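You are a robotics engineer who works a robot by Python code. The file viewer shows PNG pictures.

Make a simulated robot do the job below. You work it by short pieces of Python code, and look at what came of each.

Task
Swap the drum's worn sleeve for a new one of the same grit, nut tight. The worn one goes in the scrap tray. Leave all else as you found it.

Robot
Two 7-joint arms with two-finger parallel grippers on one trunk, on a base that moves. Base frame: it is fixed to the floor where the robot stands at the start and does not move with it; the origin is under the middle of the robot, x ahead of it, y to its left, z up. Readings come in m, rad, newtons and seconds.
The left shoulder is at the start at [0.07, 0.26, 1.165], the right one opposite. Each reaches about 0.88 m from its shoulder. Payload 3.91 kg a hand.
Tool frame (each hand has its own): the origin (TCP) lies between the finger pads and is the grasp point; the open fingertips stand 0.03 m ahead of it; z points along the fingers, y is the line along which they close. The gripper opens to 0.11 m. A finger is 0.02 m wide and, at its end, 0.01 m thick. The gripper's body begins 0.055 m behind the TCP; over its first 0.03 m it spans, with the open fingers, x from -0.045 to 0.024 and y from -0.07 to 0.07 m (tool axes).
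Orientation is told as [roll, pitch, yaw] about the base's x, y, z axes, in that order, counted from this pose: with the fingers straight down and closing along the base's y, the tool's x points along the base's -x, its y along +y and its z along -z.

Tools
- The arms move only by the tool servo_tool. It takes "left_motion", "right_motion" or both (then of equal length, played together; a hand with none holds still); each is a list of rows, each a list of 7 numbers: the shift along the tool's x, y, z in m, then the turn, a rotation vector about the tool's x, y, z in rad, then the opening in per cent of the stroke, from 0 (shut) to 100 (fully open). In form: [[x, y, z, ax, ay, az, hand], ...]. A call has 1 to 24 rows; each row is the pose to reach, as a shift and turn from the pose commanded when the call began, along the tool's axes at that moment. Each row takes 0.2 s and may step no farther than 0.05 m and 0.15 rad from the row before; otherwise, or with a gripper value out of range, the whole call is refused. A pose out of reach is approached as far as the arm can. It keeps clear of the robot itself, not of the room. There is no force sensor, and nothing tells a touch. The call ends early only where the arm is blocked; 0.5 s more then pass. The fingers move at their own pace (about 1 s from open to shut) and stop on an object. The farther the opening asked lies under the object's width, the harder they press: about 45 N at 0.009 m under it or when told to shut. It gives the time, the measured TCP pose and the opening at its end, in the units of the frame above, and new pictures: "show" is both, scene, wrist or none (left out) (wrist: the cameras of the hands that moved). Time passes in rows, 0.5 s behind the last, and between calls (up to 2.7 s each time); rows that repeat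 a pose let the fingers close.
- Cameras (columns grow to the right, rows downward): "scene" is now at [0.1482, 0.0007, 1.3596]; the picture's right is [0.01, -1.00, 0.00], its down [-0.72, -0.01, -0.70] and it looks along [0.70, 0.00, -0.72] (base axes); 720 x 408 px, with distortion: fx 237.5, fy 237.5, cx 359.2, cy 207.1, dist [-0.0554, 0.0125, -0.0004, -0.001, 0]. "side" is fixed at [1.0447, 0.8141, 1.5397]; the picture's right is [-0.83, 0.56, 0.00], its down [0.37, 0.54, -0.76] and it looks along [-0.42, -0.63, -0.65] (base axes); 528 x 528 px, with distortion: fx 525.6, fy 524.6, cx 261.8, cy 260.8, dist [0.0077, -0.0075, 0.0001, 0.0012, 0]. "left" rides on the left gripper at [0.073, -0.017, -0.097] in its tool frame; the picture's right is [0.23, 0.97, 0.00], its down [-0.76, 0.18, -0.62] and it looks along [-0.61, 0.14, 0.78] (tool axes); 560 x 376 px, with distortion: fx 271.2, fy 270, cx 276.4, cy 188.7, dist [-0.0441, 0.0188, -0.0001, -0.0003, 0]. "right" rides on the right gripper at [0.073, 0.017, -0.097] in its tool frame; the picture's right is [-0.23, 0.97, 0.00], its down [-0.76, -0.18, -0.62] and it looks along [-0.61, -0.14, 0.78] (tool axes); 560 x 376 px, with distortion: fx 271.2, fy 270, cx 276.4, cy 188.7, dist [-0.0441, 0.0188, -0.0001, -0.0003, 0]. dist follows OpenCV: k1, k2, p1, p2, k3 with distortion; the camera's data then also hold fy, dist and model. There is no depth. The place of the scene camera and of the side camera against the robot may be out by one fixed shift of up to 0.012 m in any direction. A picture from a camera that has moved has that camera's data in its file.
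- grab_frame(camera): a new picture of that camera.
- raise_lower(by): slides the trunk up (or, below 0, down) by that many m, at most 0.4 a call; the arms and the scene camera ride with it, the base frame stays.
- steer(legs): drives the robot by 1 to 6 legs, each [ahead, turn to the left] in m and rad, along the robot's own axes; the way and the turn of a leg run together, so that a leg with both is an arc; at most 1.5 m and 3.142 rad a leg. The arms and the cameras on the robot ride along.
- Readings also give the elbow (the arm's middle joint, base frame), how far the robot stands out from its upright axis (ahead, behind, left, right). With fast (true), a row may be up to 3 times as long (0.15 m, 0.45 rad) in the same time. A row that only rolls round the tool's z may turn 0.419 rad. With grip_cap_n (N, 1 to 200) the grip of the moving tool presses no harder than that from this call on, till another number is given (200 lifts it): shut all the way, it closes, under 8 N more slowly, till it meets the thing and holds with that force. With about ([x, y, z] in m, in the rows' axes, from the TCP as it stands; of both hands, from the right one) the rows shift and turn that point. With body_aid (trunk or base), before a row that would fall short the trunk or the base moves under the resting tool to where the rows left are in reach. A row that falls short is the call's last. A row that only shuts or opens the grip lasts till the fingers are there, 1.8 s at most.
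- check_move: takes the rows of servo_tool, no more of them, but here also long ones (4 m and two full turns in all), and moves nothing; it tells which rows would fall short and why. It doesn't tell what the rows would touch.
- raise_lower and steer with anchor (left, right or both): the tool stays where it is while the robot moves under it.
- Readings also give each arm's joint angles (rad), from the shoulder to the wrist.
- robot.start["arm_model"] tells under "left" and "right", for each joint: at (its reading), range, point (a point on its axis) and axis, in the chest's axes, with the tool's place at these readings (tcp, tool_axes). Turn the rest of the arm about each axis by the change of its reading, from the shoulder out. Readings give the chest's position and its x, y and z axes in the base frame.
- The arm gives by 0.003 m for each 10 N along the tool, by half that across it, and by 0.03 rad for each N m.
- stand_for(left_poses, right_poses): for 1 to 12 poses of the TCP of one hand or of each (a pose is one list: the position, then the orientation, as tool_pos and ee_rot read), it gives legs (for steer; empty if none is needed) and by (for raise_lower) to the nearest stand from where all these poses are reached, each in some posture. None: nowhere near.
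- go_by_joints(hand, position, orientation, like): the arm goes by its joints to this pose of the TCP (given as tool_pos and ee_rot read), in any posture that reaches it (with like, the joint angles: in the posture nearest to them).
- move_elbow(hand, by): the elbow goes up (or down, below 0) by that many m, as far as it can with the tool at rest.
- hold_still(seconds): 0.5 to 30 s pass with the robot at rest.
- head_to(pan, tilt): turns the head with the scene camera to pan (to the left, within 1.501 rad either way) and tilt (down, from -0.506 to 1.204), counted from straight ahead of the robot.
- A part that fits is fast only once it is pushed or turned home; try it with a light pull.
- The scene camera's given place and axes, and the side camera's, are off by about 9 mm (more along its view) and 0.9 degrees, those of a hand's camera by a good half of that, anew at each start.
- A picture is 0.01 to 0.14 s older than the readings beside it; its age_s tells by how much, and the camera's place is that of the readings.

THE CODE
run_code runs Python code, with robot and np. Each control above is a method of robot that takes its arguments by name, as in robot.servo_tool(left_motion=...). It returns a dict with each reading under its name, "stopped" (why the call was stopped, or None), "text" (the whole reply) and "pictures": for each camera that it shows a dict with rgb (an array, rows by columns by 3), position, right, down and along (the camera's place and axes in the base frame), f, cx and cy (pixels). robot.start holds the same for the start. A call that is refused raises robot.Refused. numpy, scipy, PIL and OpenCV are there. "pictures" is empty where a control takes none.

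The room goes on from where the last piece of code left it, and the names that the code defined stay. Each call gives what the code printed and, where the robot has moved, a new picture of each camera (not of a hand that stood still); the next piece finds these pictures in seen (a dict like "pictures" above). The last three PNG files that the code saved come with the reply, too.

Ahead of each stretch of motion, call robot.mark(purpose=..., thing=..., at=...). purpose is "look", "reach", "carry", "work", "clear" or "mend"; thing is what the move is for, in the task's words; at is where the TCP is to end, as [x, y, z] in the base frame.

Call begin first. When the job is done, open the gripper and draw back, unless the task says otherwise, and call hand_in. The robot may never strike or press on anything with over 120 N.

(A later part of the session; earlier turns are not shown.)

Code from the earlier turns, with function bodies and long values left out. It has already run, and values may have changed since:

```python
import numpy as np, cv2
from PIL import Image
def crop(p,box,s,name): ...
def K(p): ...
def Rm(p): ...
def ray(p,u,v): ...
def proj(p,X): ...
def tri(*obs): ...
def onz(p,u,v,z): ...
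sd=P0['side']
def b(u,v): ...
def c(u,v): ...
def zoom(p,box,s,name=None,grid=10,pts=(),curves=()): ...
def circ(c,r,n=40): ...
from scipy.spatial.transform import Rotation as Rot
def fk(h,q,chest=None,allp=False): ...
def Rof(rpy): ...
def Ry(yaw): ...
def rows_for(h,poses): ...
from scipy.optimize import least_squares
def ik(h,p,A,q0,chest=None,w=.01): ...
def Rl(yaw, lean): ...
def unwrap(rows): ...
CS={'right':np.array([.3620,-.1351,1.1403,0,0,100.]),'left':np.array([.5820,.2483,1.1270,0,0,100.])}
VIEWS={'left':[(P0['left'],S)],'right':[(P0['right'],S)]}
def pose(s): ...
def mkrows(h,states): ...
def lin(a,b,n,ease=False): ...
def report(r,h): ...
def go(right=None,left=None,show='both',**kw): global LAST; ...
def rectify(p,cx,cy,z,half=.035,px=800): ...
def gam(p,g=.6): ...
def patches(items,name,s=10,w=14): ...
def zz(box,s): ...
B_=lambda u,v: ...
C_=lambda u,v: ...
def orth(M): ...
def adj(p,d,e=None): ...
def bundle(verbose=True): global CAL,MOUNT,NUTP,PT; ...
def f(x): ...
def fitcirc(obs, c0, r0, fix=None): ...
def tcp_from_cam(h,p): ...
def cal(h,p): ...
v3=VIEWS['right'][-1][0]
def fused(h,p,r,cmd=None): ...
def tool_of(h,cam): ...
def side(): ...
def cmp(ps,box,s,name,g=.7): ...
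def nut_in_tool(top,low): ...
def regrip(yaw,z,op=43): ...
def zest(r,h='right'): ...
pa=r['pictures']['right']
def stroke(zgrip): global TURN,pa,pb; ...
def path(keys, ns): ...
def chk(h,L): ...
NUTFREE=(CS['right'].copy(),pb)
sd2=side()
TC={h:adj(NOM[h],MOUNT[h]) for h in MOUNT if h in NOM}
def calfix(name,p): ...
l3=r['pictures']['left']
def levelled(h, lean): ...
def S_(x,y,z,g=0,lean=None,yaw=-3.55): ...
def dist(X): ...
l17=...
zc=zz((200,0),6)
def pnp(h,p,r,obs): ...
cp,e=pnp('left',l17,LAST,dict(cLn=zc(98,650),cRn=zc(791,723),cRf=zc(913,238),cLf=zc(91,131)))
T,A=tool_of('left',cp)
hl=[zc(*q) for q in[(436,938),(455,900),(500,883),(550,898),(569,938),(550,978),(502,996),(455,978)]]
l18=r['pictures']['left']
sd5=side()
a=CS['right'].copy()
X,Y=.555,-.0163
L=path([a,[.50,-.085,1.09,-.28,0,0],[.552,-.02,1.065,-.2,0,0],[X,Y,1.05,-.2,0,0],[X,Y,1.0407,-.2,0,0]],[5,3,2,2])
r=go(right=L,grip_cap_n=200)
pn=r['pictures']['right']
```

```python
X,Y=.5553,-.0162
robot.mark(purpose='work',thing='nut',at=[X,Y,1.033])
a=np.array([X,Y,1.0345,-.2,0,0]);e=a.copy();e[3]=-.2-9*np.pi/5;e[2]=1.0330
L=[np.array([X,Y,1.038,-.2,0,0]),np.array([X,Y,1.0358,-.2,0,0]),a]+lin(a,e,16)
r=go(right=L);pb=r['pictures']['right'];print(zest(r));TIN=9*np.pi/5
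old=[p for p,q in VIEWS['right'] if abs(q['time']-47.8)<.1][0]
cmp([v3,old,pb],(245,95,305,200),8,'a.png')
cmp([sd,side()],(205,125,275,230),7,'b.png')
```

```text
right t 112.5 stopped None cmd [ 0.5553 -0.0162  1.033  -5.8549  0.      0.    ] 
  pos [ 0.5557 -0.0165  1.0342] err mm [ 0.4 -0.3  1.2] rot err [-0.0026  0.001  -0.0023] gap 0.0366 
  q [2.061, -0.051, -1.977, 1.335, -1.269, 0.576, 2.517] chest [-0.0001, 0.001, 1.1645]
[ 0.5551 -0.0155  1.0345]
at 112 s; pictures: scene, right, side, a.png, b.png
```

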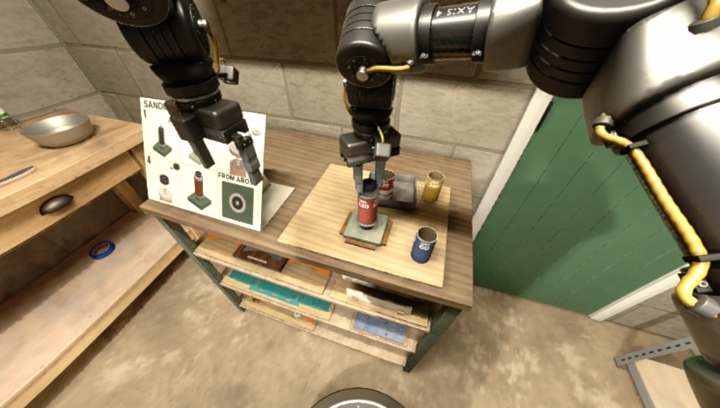

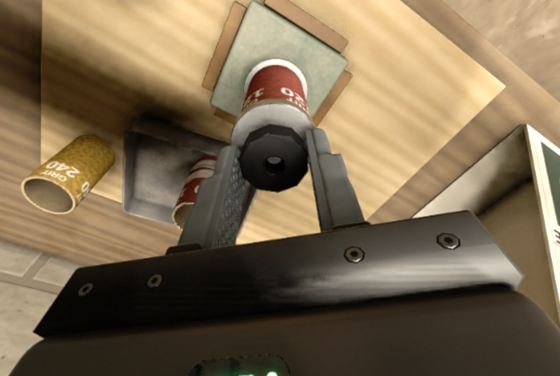

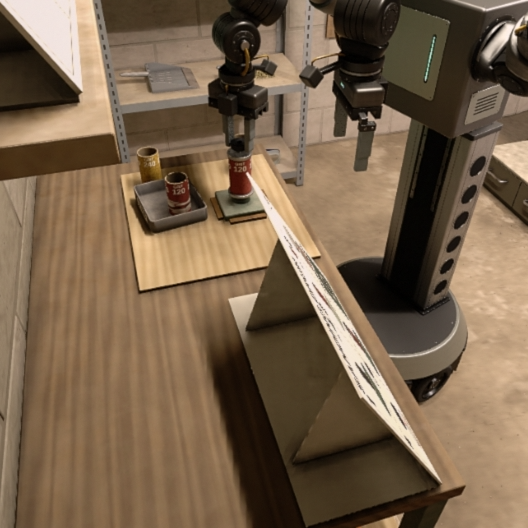

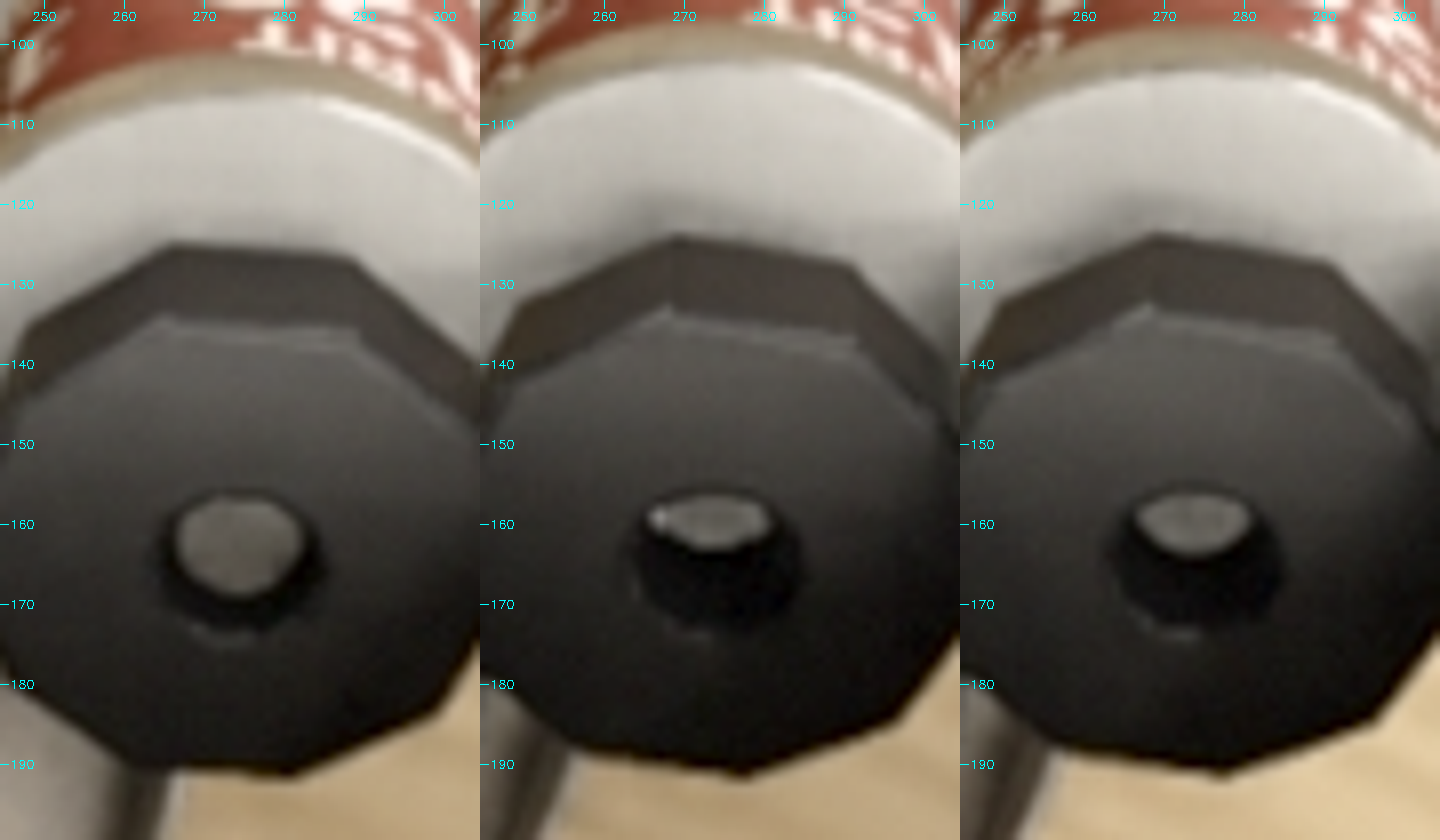

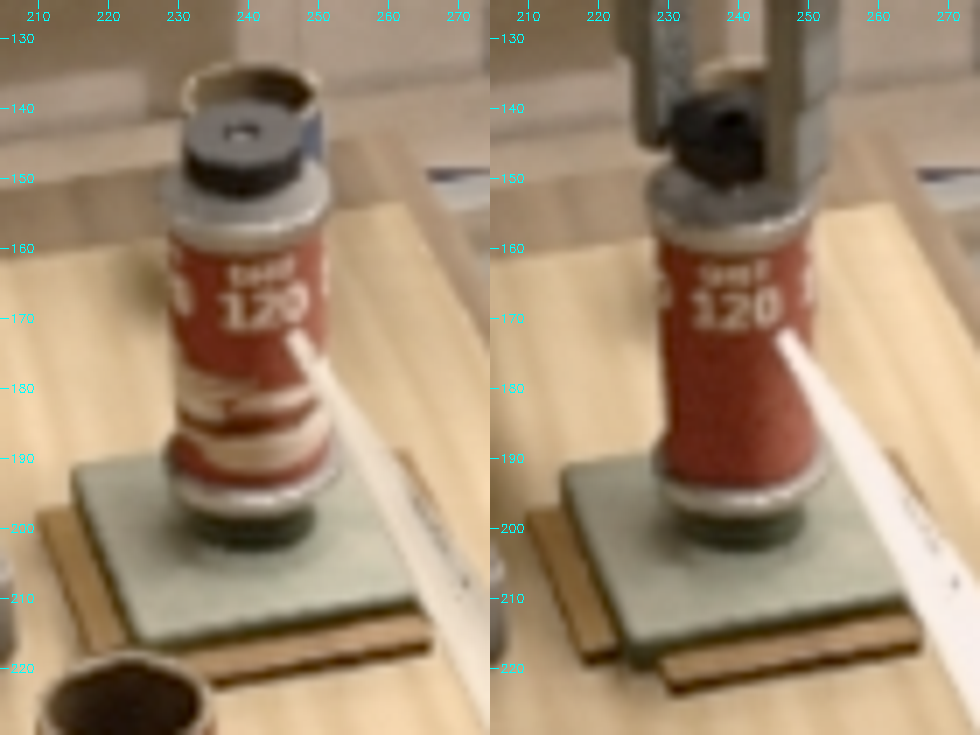

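```python
def tighten(zgrip,ang=9*np.pi/5,n=15):
    global TIN,pa,pb
    robot.mark(purpose='work',thing='nut',at=[.5553,-.0162,zgrip-.0015])
    r=go(right=regrip(-.2,zgrip));pa=r['pictures']['right'];zn=zest(r);print(zn)
    if r['stopped'] or abs(r['right_finger_gap']-.0355)>.003: return
    a=CS['right'].copy();e=a.copy();e[3]-=ang;e[2]=zgrip-.0015*ang/2/np.pi-.0003
    r=go(right=lin(a,e,n));TIN+=ang;pb=r['pictures']['right'];ze=zest(r);print(ze,'down mm',(zn[2]-ze[2])*1000,'turns',TIN/2/np.pi)
    cmp([v3,pa,pb],(245,95,305,200),8,'a.png')
    cmp([sd,side()],(205,125,275,230),7,'b.png')
tighten(1.0336)
```

```text
right t 117.6 stopped None cmd [ 0.5553 -0.0162  1.0336 -0.2     0.      0.    ] 
  pos [ 0.5556 -0.0164  1.0338] err mm [ 0.3 -0.2  0.2] rot err [ 0.0016 -0.0024  0.002 ] gap 0.0352 
  q [2.255, -0.136, -2.36, 1.454, -0.737, 0.766, -2.869] chest [-0.0001, 0.0007, 1.1642]
[ 0.5552 -0.016   1.0347]
right t 121.1 stopped None cmd [ 0.5553 -0.0162  1.032  -5.8549  0.      0.    ] 
  pos [ 0.5554 -0.0154  1.0343] err mm [0.1  0.8  2.35] rot err [ 0.0017 -0.0036 -0.0023] gap 0.0352 
  q [2.056, -0.047, -1.972, 1.339, -1.269, 0.567, 2.519] chest [-0.0001, 0.0006, 1.1645]
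[ 0.5551 -0.0156  1.0338] down mm 0.848620185682325 turns 1.8
at 121 s; pictures: scene, side, a.png, b.png
```

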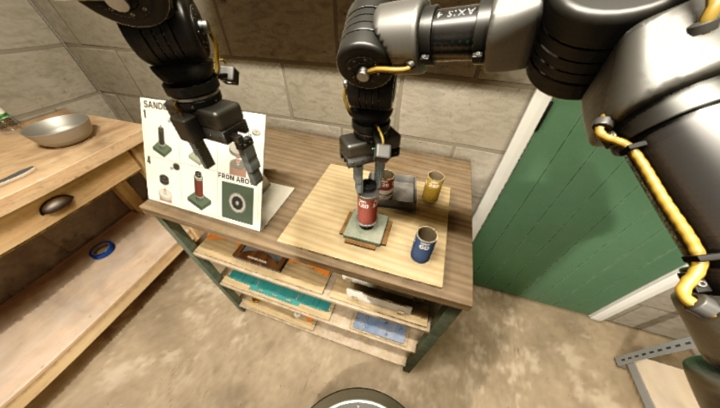

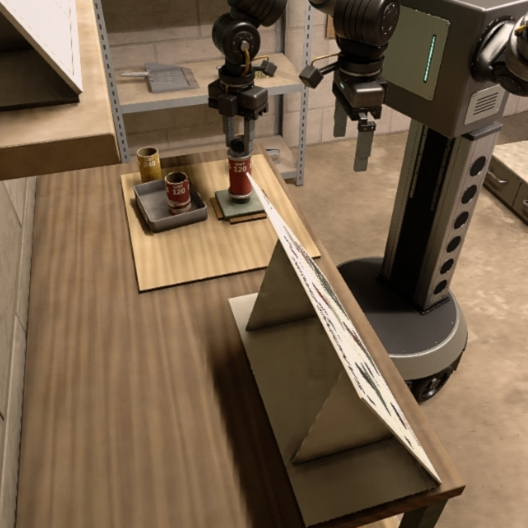

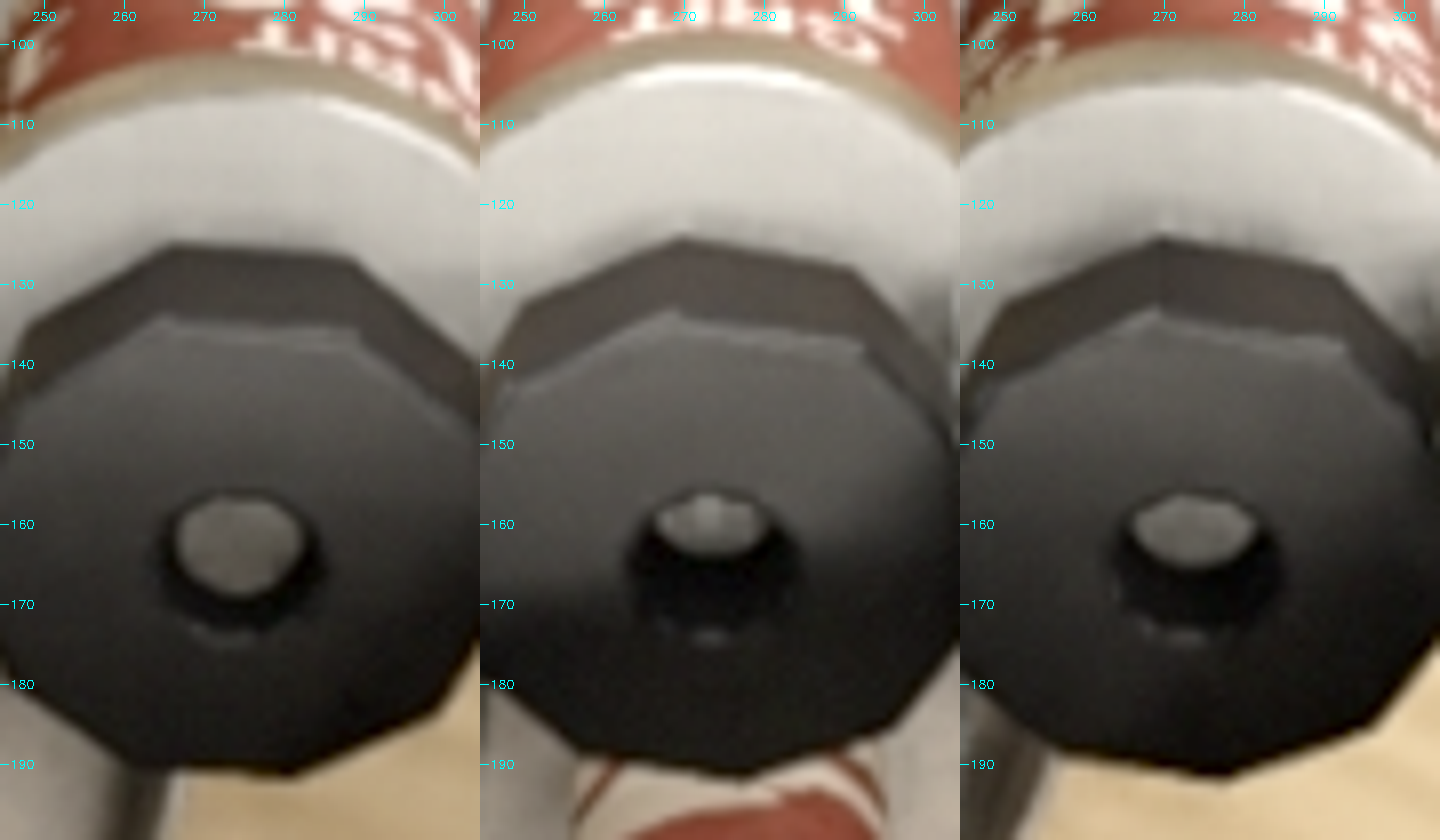

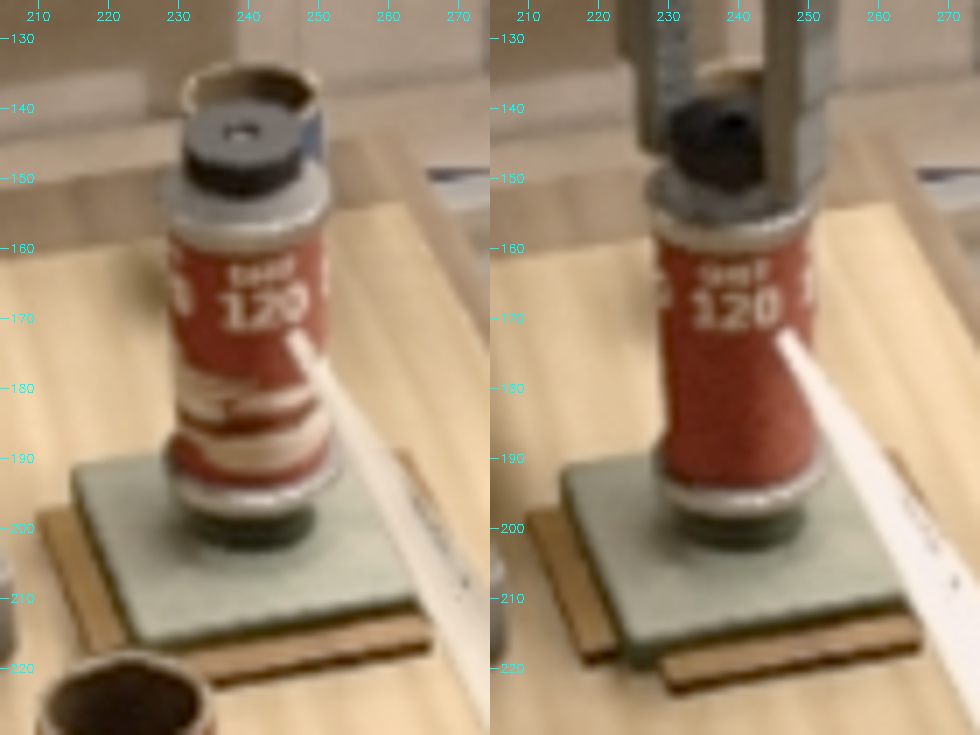

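```python
tighten(1.0320)
```

```text
right t 125.8 stopped None cmd [ 0.5553 -0.0162  1.032  -0.2     0.      0.    ] 
  pos [ 0.556  -0.0169  1.0314] err mm [ 0.7 -0.7 -0.6] rot err [-0.0022 -0.0006  0.002 ] gap 0.0343 
  q [2.267, -0.155, -2.402, 1.459, -0.677, 0.775, -2.836] chest [0.0003, -0.0, 1.1654]
[ 0.5562 -0.0163  1.0325]
right t 129.3 stopped None cmd [ 0.5553 -0.0162  1.0304 -5.8549  0.      0.    ] 
  pos [ 0.5561 -0.0158  1.0314] err mm [0.8  0.4  1.05] rot err [-0.0023 -0.0022  0.0027] gap 0.0343 
  q [2.07, -0.054, -2.007, 1.347, -1.229, 0.585, 2.534] chest [0.0007, 0.0, 1.164]
[ 0.5562 -0.0159  1.0314] down mm 1.0274243613732637 turns 2.7
at 129 s; pictures: scene, side, a.png, b.png
```

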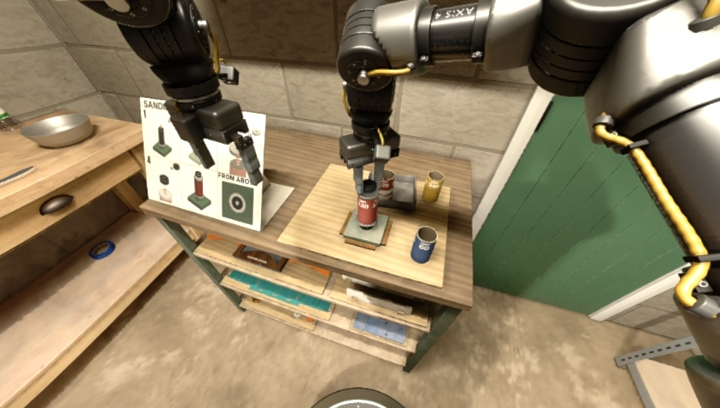

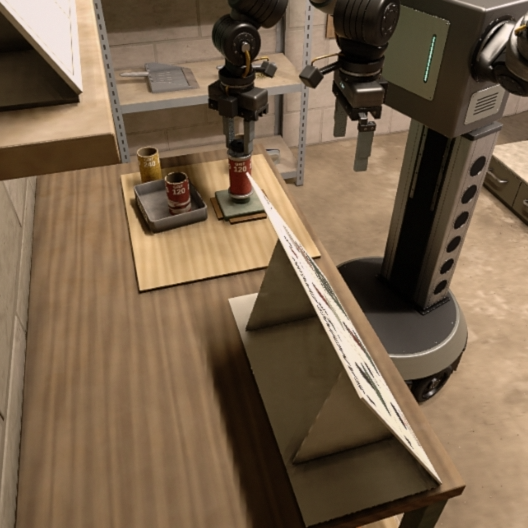

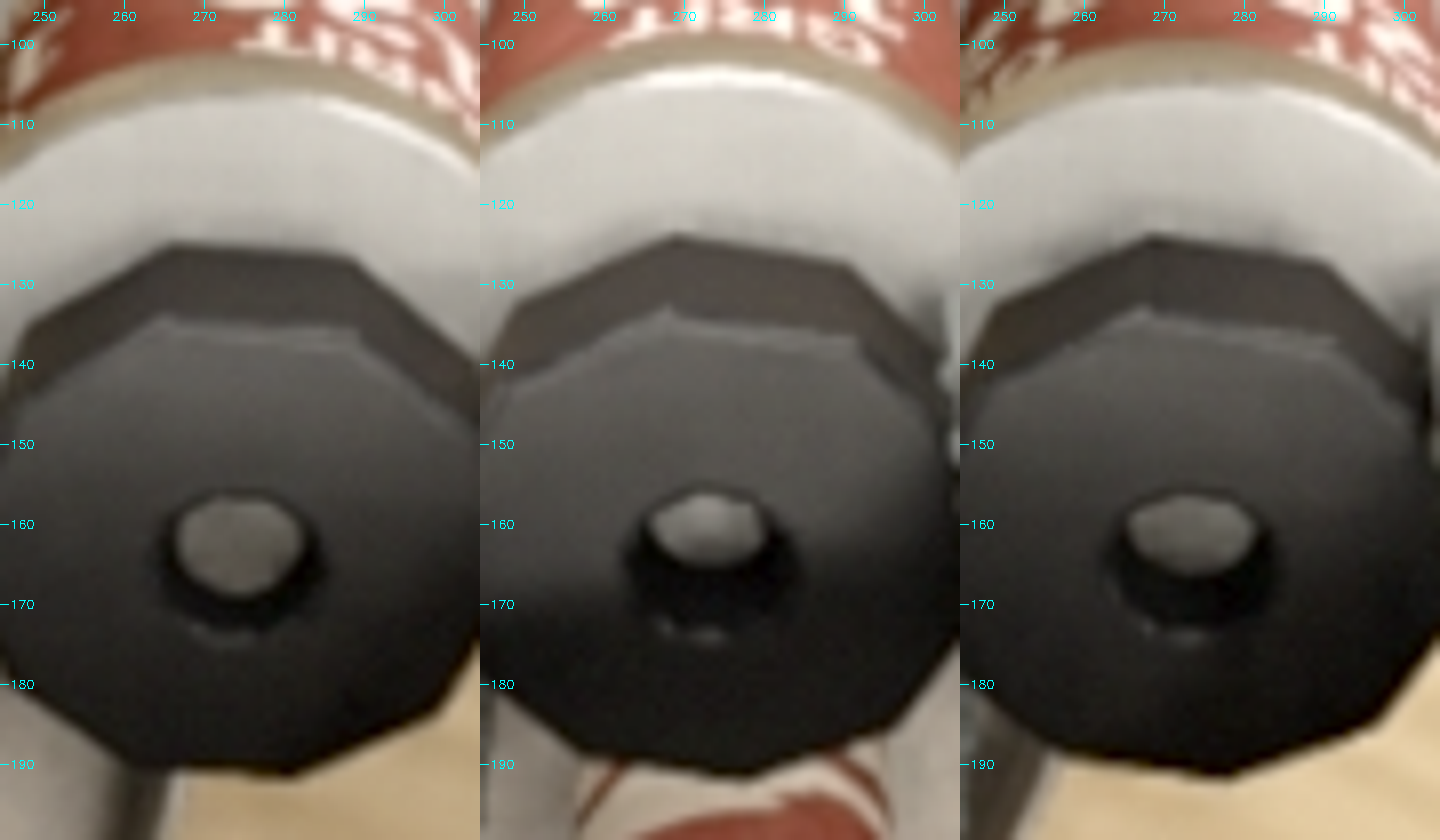

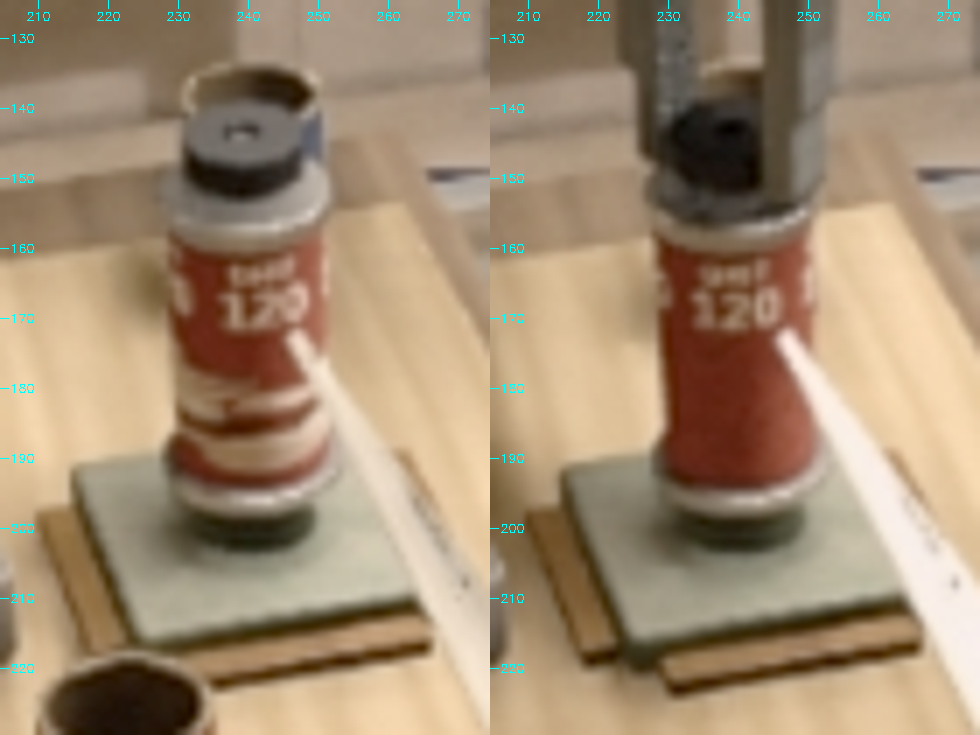

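```python
def twist(r):
    pc,Ac=pose(CS['right']);A1=Rof(r['right_ee_rot']);A2=tcp_from_cam('right',r['pictures']['right'])[1];A3=fk('right',r['right_joint angles'],r['chest position'])[1]
    return np.array([Rot.from_matrix(A@Ac.T).as_rotvec()[2] for A in(A1,A2,A3)])
def more(ang,n):
    global TIN,pb
    a=CS['right'].copy();e=a.copy();e[3]-=ang;e[2]-=.0015*ang/2/np.pi
    r=go(right=lin(a,e,n));TIN+=ang;pb=r['pictures']['right'];tw=twist(r);print('twist',tw,'turns',TIN/2/np.pi,zest(r));return r,tw.mean()
tighten(1.0308,ang=4.1,n=11);tw=twist(LAST);print(tw);pm=pb
if tw.mean()<.01 and not LAST['stopped']:
    r,tw=more(9*np.pi/5-4.1,6)
cmp([pa,pm,pb],(245,95,305,200),8,'a.png')
cmp([sd,side()],(205,125,275,230),7,'b.png')
```

```text
right t 134.1 stopped None cmd [ 0.5553 -0.0162  1.0308 -0.2     0.      0.    ] 
  pos [ 0.5559 -0.0159  1.0319] err mm [0.6 0.3 1.1] rot err [-0.001   0.0002  0.004 ] gap 0.0358 
  q [2.265, -0.15, -2.395, 1.459, -0.682, 0.773, -2.841] chest [0.0006, 0.0, 1.1635]
[ 0.556  -0.0156  1.0315]
right t 136.8 stopped None cmd [ 0.5553 -0.0162  1.0295 -4.3     0.      0.    ] 
  pos [ 0.5559 -0.0159  1.0309] err mm [0.6    0.3    1.3788] rot err [-0.0037 -0.0016 -0.0042] gap 0.0357 
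  q [2.054, -0.052, -1.979, 1.342, -1.262, 0.565, 0.972] chest [0.0011, -0.0001, 1.1644]
[ 0.5551 -0.0153  1.0305] down mm 1.0175525857656353 turns 3.3525352666767705
[-0.0042 -0.0045 -0.0026]
right t 138.3 stopped None cmd [ 0.5553 -0.0162  1.0292 -5.8549  0.      0.    ] 
  pos [ 0.5574 -0.0161  1.0305] err mm [2.1  0.1  1.35] rot err [-0.0003  0.0031  0.0007] gap 0.0357 
  q [2.059, -0.054, -1.993, 1.339, -1.248, 0.579, 2.524] chest [0.0008, 0.0, 1.1643]
twist [0.0007 0.0012 0.0006] turns 3.6 [ 0.5567 -0.0156  1.0305]
at 138 s; pictures: scene, side, a.png, b.png
```

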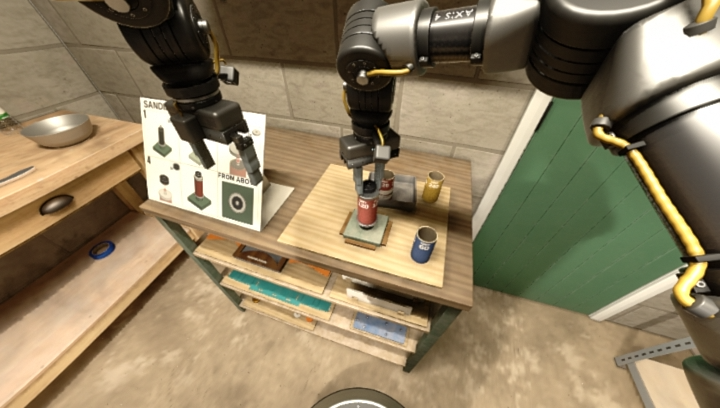

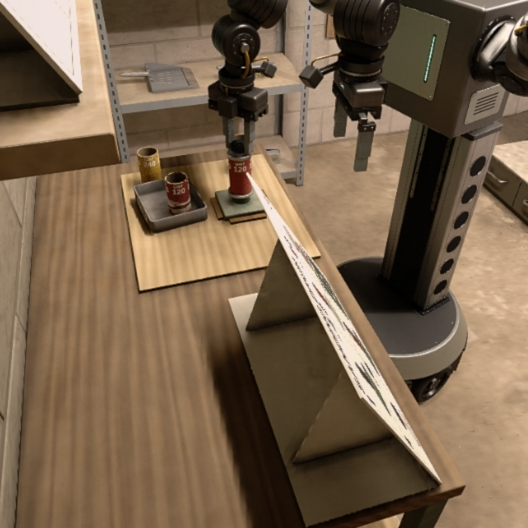

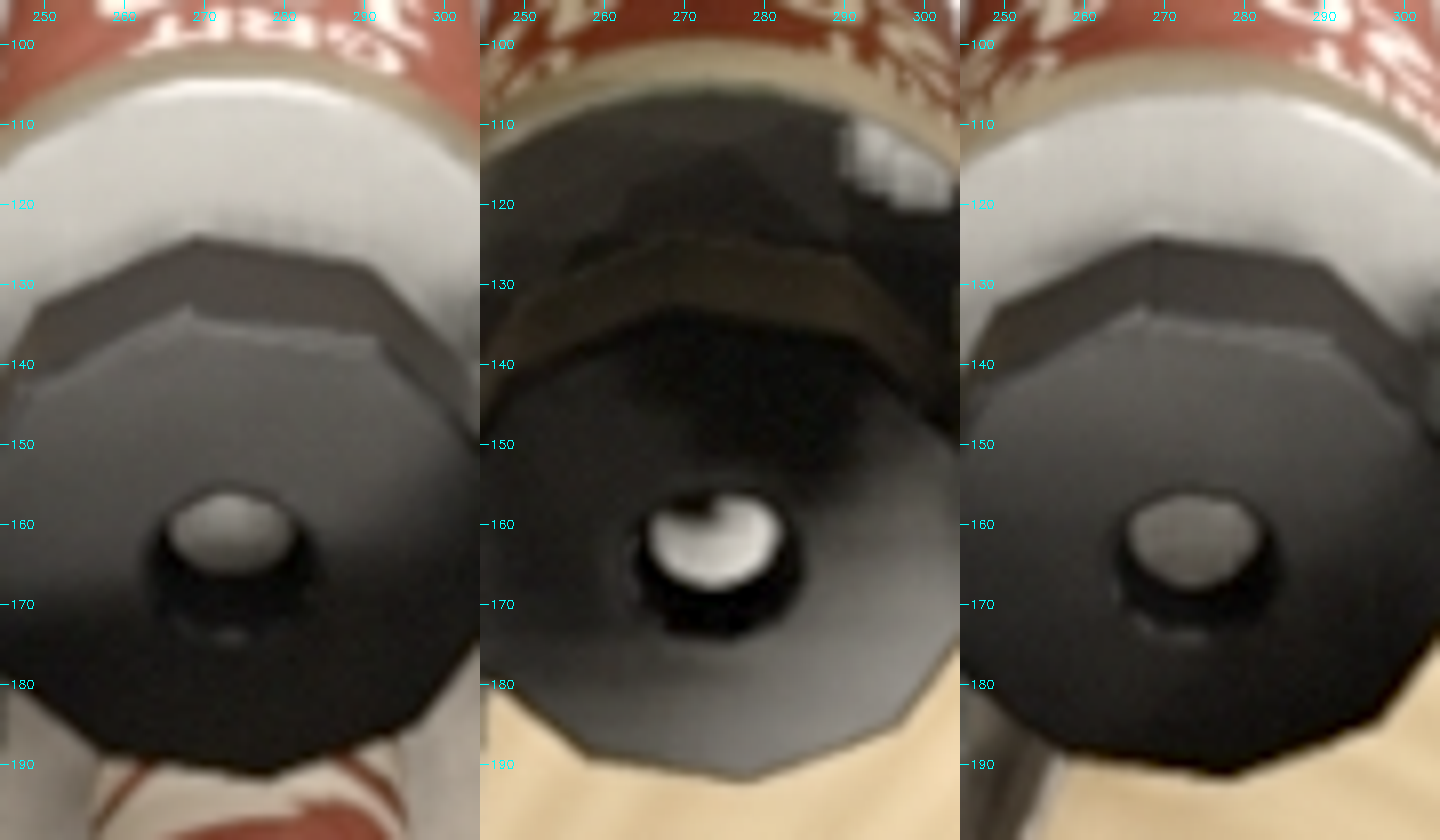

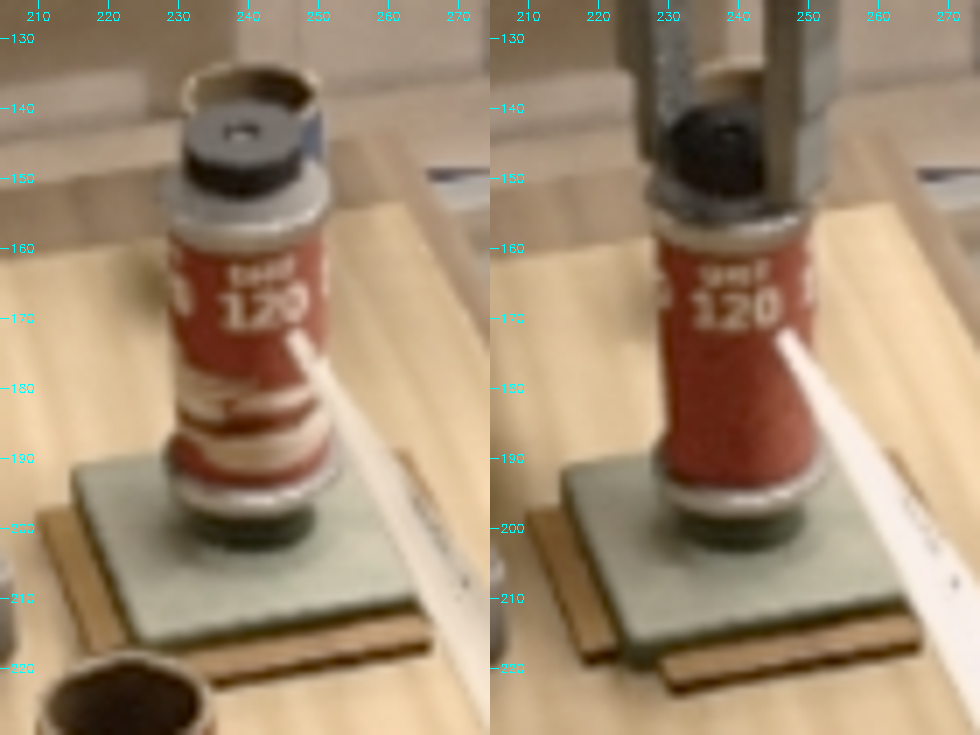

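```python
tighten(1.0296,ang=.85,n=4);tw=twist(LAST).mean();print('twist',tw);PS=[pa,pb]
while tw<.010 and not LAST['stopped'] and CS['right'][3]>-5.2:
    r,tw=more(.8,4);PS.append(pb)
cmp([PS[0]]+PS[-2:],(245,95,305,200),8,'a.png')
cmp([sd,side()],(205,125,275,230),7,'b.png')
```

```text
right t 143.8 stopped None cmd [ 0.5553 -0.0162  1.0296 -0.2     0.      0.    ] 
  pos [ 0.5578 -0.0161  1.03  ] err mm [2.5 0.1 0.4] rot err [-0.0025  0.0026  0.003 ] gap 0.0366 
  q [2.255, -0.147, -2.382, 1.456, -0.705, 0.768, -2.854] chest [0.0008, 0.0, 1.1637]
[ 0.5568 -0.0157  1.0297]
right t 145.1 stopped None cmd [ 0.5553 -0.0162  1.0291 -1.05    0.      0.    ] 
  pos [ 0.5561 -0.0163  1.0291] err mm [ 0.8    -0.1     0.0029] rot err [0.0002 0.0036 0.003 ] gap 0.0366 
  q [2.182, -0.099, -2.229, 1.417, -0.935, 0.705, -2.122] chest [0.0007, 0.0001, 1.1637]
[ 0.5562 -0.0161  1.0295] down mm 0.19871674278082452 turns 3.7352817016281112
twist 0.0017478297746656574
right t 146.4 stopped None cmd [ 0.5553 -0.0162  1.0289 -1.85    0.      0.    ] 
  pos [ 0.5558 -0.0163  1.0289] err mm [ 0.5    -0.1    -0.0061] rot err [ 0.     0.    -0.004] gap 0.0366 
  q [2.107, -0.065, -2.084, 1.375, -1.133, 0.628, -1.419] chest [0.0007, 0.0003, 1.1637]
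twist [-0.004  -0.0033 -0.0035] turns 3.8626056561016275 [ 0.5556 -0.0158  1.0296]
right t 147.5 stopped None cmd [ 0.5553 -0.0162  1.0287 -2.65    0.      0.    ] 
  pos [ 0.5556 -0.0162  1.0288] err mm [0.3    0.     0.0849] rot err [0.0009 0.0005 0.    ] gap 0.0366 
  q [2.054, -0.051, -1.984, 1.346, -1.251, 0.565, -0.675] chest [-0.0004, -0.0005, 1.1663]
twist [0.     0.0005 0.0003] turns 3.989929610575144 [ 0.5548 -0.0156  1.0293]
right t 149.1 stopped None cmd [ 0.5553 -0.0162  1.0285 -3.45    0.      0.    ] 
  pos [ 0.5561 -0.0161  1.0292] err mm [0.8    0.1    0.6759] rot err [ 0.0013 -0.0025  0.0068] gap 0.034 
  q [2.073, -0.054, -2.014, 1.354, -1.218, 0.586, 0.133] chest [0.0008, 0.0006, 1.1638]
twist [0.0068 0.0068 0.0051] turns 4.11725356504866 [ 0.5557 -0.0158  1.0298]
right t 150.4 stopped None cmd [ 0.5553 -0.0162  1.0283 -4.25    0.      0.    ] 
  pos [ 0.5557 -0.0161  1.0295] err mm [0.4    0.1    1.1669] rot err [-0.0045 -0.      0.0158] gap 0.0367 
  q [2.059, -0.054, -1.988, 1.34, -1.257, 0.572, 0.906] chest [0.0004, -0.0002, 1.164]
twist [0.0158 0.0132 0.012 ] turns 4.244577519522177 [ 0.5553 -0.0152  1.0301]
at 150 s; pictures: scene, right, side, a.png, b.png
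```

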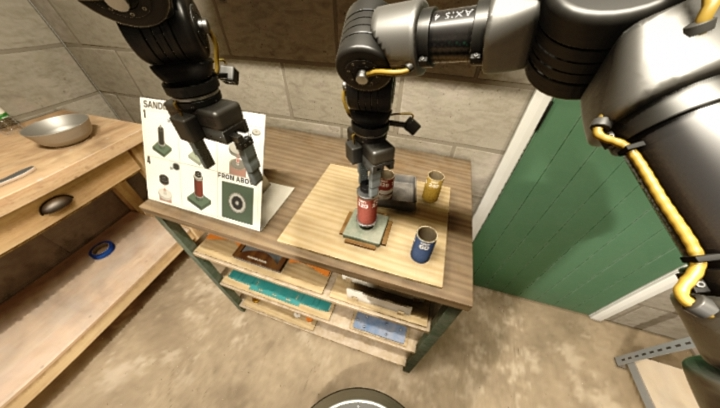

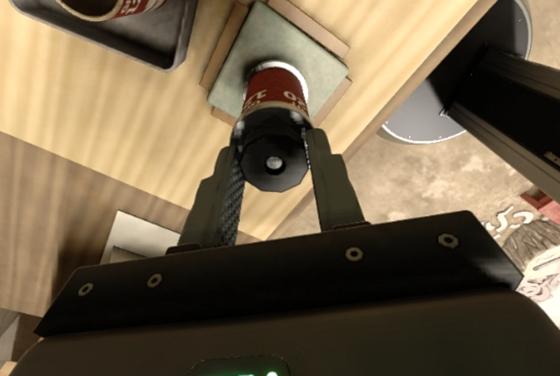

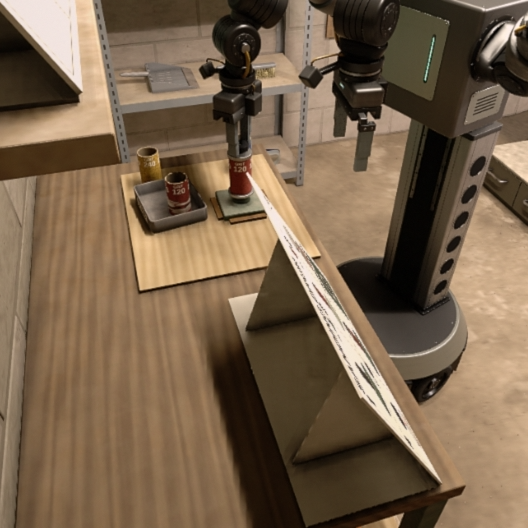

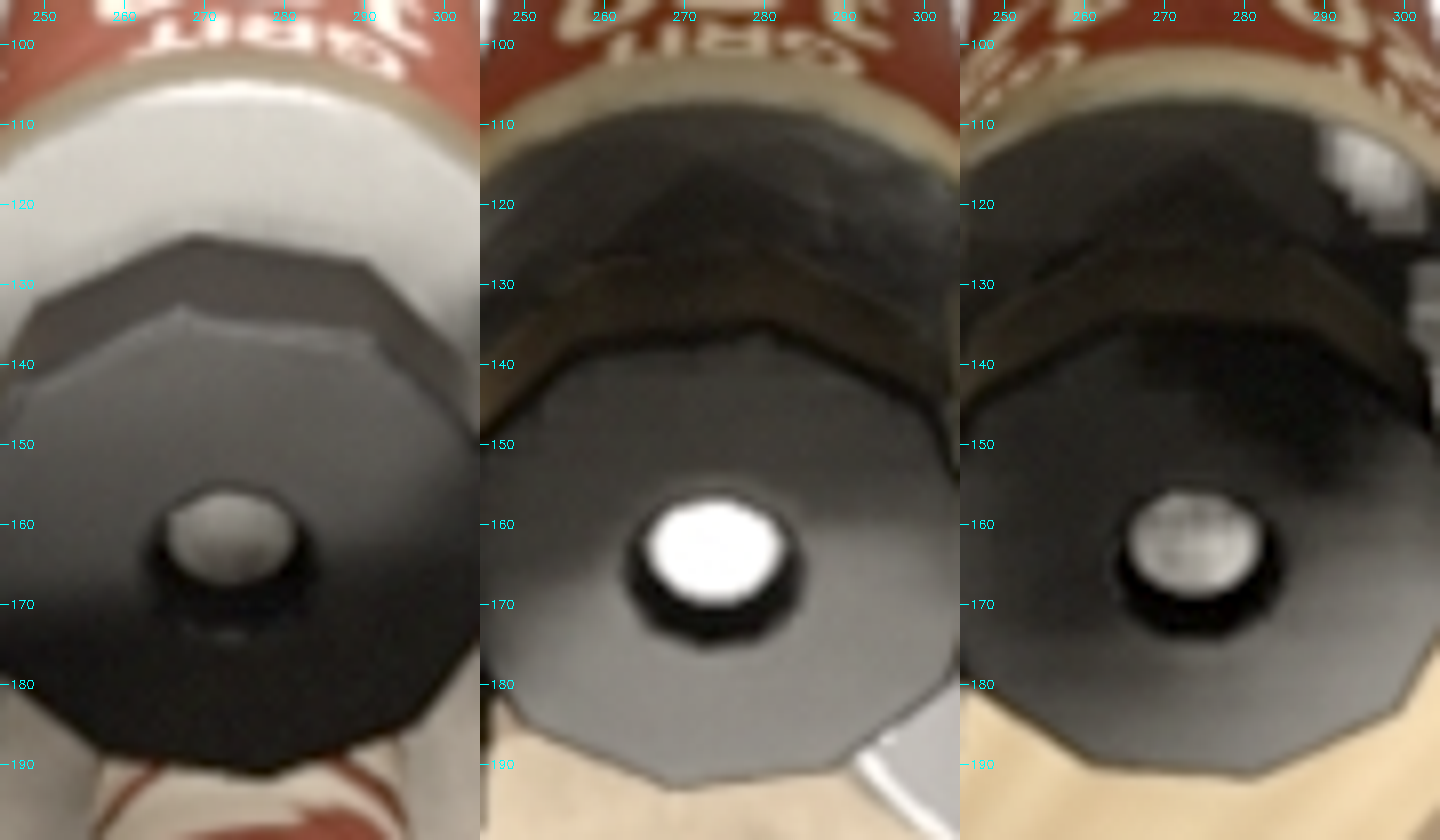

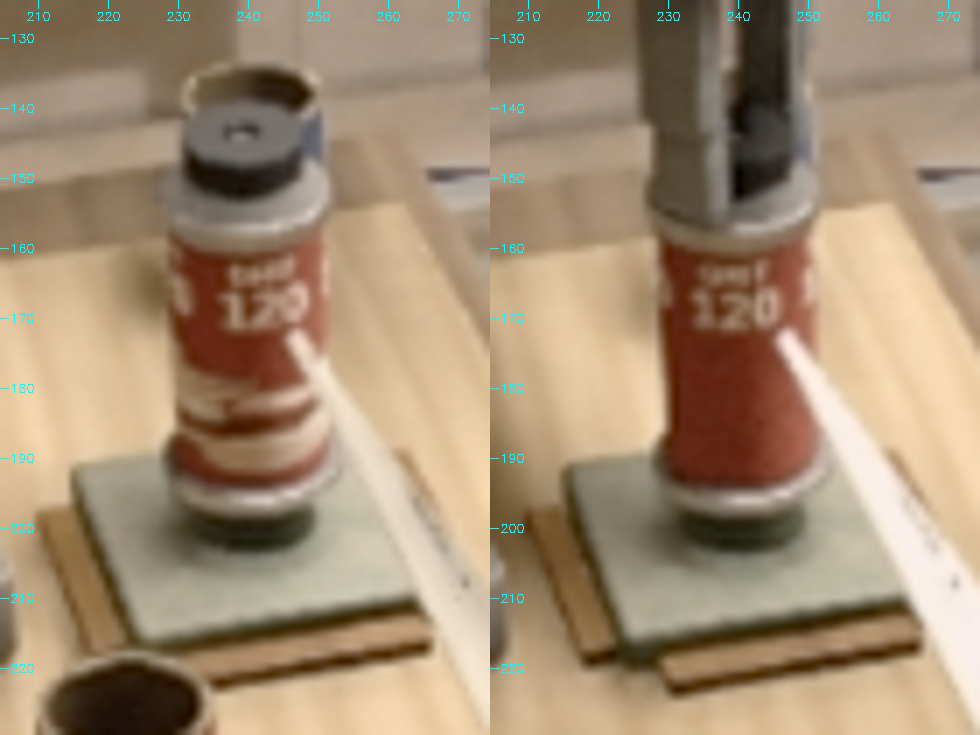

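```python
from scipy.ndimage import map_coordinates,gaussian_filter
def nut_phase(p):
    g=np.log(gaussian_filter(p['rgb'].astype(float).mean(2),.5)+8)
    def edgepts(x,ph,dz,sel,off):
        t=ph+np.arange(11)*np.pi/5;C=np.c_[np.cos(t),np.sin(t)];s=np.linspace(.08,.92,8)[:,None,None]
        Pn=(C[:-1]*(1-s)+C[1:]*s).reshape(-1,2);an=np.degrees(np.arctan2(Pn[:,1],Pn[:,0]));Pn=Pn[sel(an)]
        W=np.c_[x[0]+(.0185+off)*Pn[:,0],x[1]+(.0185+off)*Pn[:,1],np.full(len(Pn),x[2]+dz)]
        U=proj(TC['right'],W);return map_coordinates(g,[U[:,1],U[:,0]],order=1)
    def score(v):
        x,ph=v[:3],v[3];far=lambda a:np.abs(a)>125;near=lambda a:np.abs(a-10)<50
        return -(np.mean(np.abs(edgepts(x,ph,0,far,.0004)-edgepts(x,ph,0,far,-.0004)))+np.mean(np.abs(edgepts(x,ph,0,near,.0004)-edgepts(x,ph,0,near,-.0004)))+np.mean(np.abs(edgepts(x,ph,.0102,near,.0004)-edgepts(x,ph,.0102,near,-.0004))))
    from scipy.optimize import minimize
    best=None
    for ph in np.radians(np.arange(-18,18,6)):
        for z in(.0172,.0185):
            v0_=np.array([0,0,z,ph]);s=minimize(score,v0_,method='Nelder-Mead',options=dict(initial_simplex=np.vstack([v0_,v0_+np.diag([.0005,.0005,.0005,.04])]),xatol=1e-5,fatol=1e-4,maxiter=300))
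            if best is None or s.fun<best.fun:best=s
    return best.x,best.fun
def world_phase(p,r):
    x,f=nut_phase(p);A=tcp_from_cam('right',p)[1];d=A@np.array([np.cos(x[3]),np.sin(x[3]),0])
    return 'rel %.1f world %.1f'%((np.degrees(-x[3])+18)%36-18,np.degrees(np.arctan2(d[1],d[0]))%36),x[:3],round(f,2)
print('start',world_phase(v3,None))
for p,q in VIEWS['right'][-6:]:print(q['time'],q['right_ee_rot'][2],world_phase(p,q))
```

```text
start ('rel 1.6 world 20.5', array([-0.0006,  0.    ,  0.0182]), np.float64(-2.06))
143.8 -0.197 ('rel -2.6 world 22.1', array([ 0.0002, -0.0001,  0.0171]), np.float64(-1.93))
145.1 -1.047 ('rel -3.0 world 9.0', array([ 0.0006, -0.0001,  0.0163]), np.float64(-1.42))
146.4 -1.854 ('rel -1.2 world 0.6', array([ 0.0001, -0.0004,  0.017 ]), np.float64(-1.42))
147.5 -2.65 ('rel -7.7 world 20.5', array([ 0.0014, -0.    ,  0.0149]), np.float64(-1.18))
149.1 2.84 ('rel 15.3 world 34.1', array([-0.0029, -0.0004,  0.0193]), np.float64(-0.91))
150.4 2.049 ('rel 0.0 world 9.2', array([0.0012, 0.0004, 0.0152]), np.float64(-1.03))
at 150 s; pictures: none, as the robot has not moved
```

```python
def rect_nut(p,zt=.0176,px=420,half=.024):
    A=tcp_from_cam('right',p)[1];yaw=np.arctan2(-A[1,0],-A[0,0]);A=Ry(yaw)
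    g=np.linspace(half,-half,px);X,Y=np.meshgrid(g,g,indexing='ij')
    W=np.c_[X.ravel(),Y.ravel(),0*X.ravel()]@A+[0,0,zt]
    uv=proj(TC['right'],W).reshape(px,px,2).astype(np.float32)
    im=cv2.remap(gam(p,.45),uv[...,0],uv[...,1],cv2.INTER_CUBIC)
    for a in range(0,360,6):
        d=np.array([-np.sin(np.radians(a)),-np.cos(np.radians(a))]);r0=.0205 if a%36 else .0192
        cv2.line(im,tuple((px/2+d*r0/half*px/2).astype(int).tolist()),tuple((px/2+d*.0215/half*px/2).astype(int).tolist()),(0,255,0) if a%36 else (255,0,0),1,cv2.LINE_AA)
    return im
V=[v3]+[p for p,q in VIEWS['right'][-5:]]
ims=[rect_nut(p) for p in V]
Image.fromarray(np.vstack([np.hstack(ims[:3]),np.hstack(ims[3:])])).save('a.png')
```

```text
at 150 s; pictures: a.png
```

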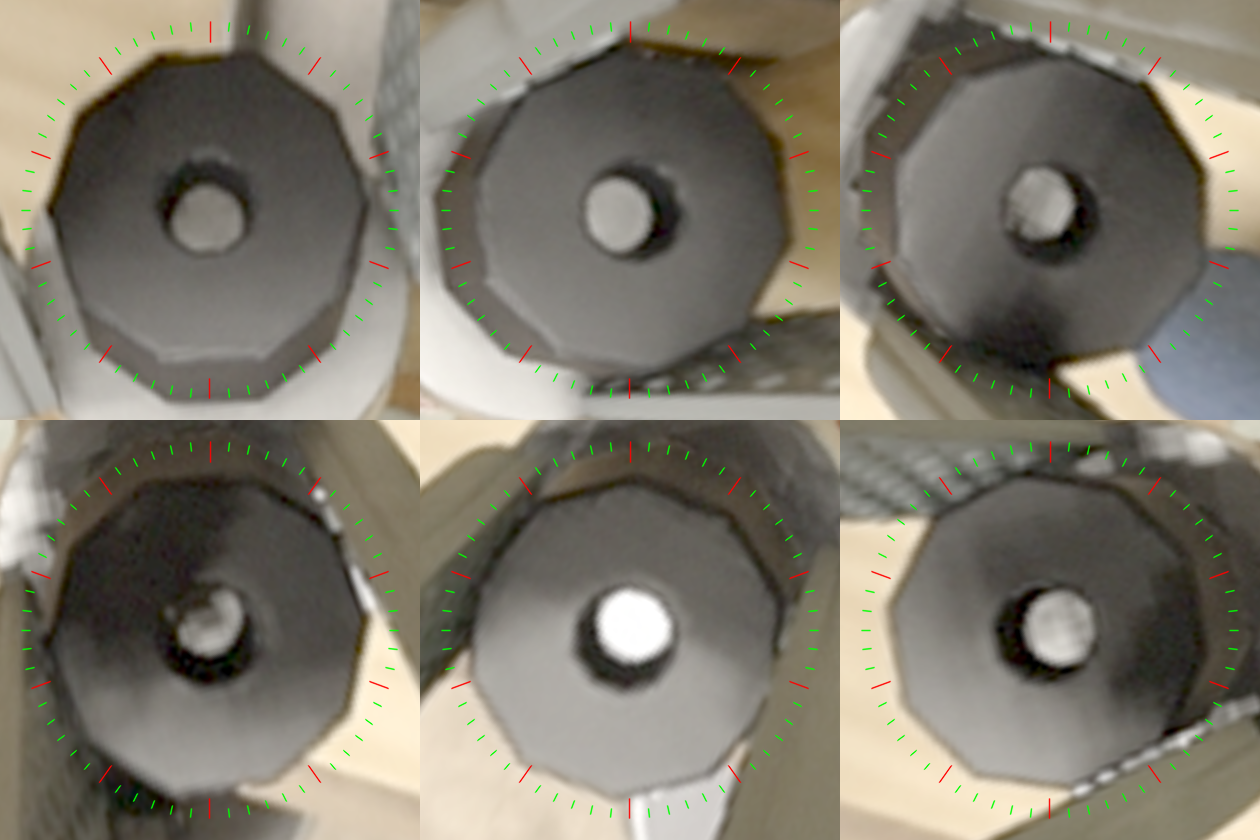

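```python
CS['right'][2]+=0
a=CS['right'].copy();e=a.copy();e[3]-=.75;e[2]=1.0288
r=go(right=lin(a,e,6));TIN+=.75;pb=r['pictures']['right'];print('twist',twist(r),zest(r))
ims=[rect_nut(p,px=480) for p,q in VIEWS['right'][-3:]]
Image.fromarray(np.hstack(ims)).save('a.png')
cmp([sd,side()],(205,125,275,230),7,'b.png')
```

```text
right t 152.0 stopped None cmd [ 0.5553 -0.0162  1.0288 -5.      0.      0.    ] 
  pos [ 0.5552 -0.0155  1.03  ] err mm [-0.1  0.7  1.2] rot err [0.0003 0.001  0.0168] gap 0.0367 
  q [2.082, -0.059, -2.033, 1.354, -1.197, 0.604, 1.681] chest [-0.0, 0.0, 1.1639]
twist [0.0168 0.0159 0.0141] [ 0.5555 -0.015   1.0305]
at 152 s; pictures: scene, right, side, a.png, b.png
```

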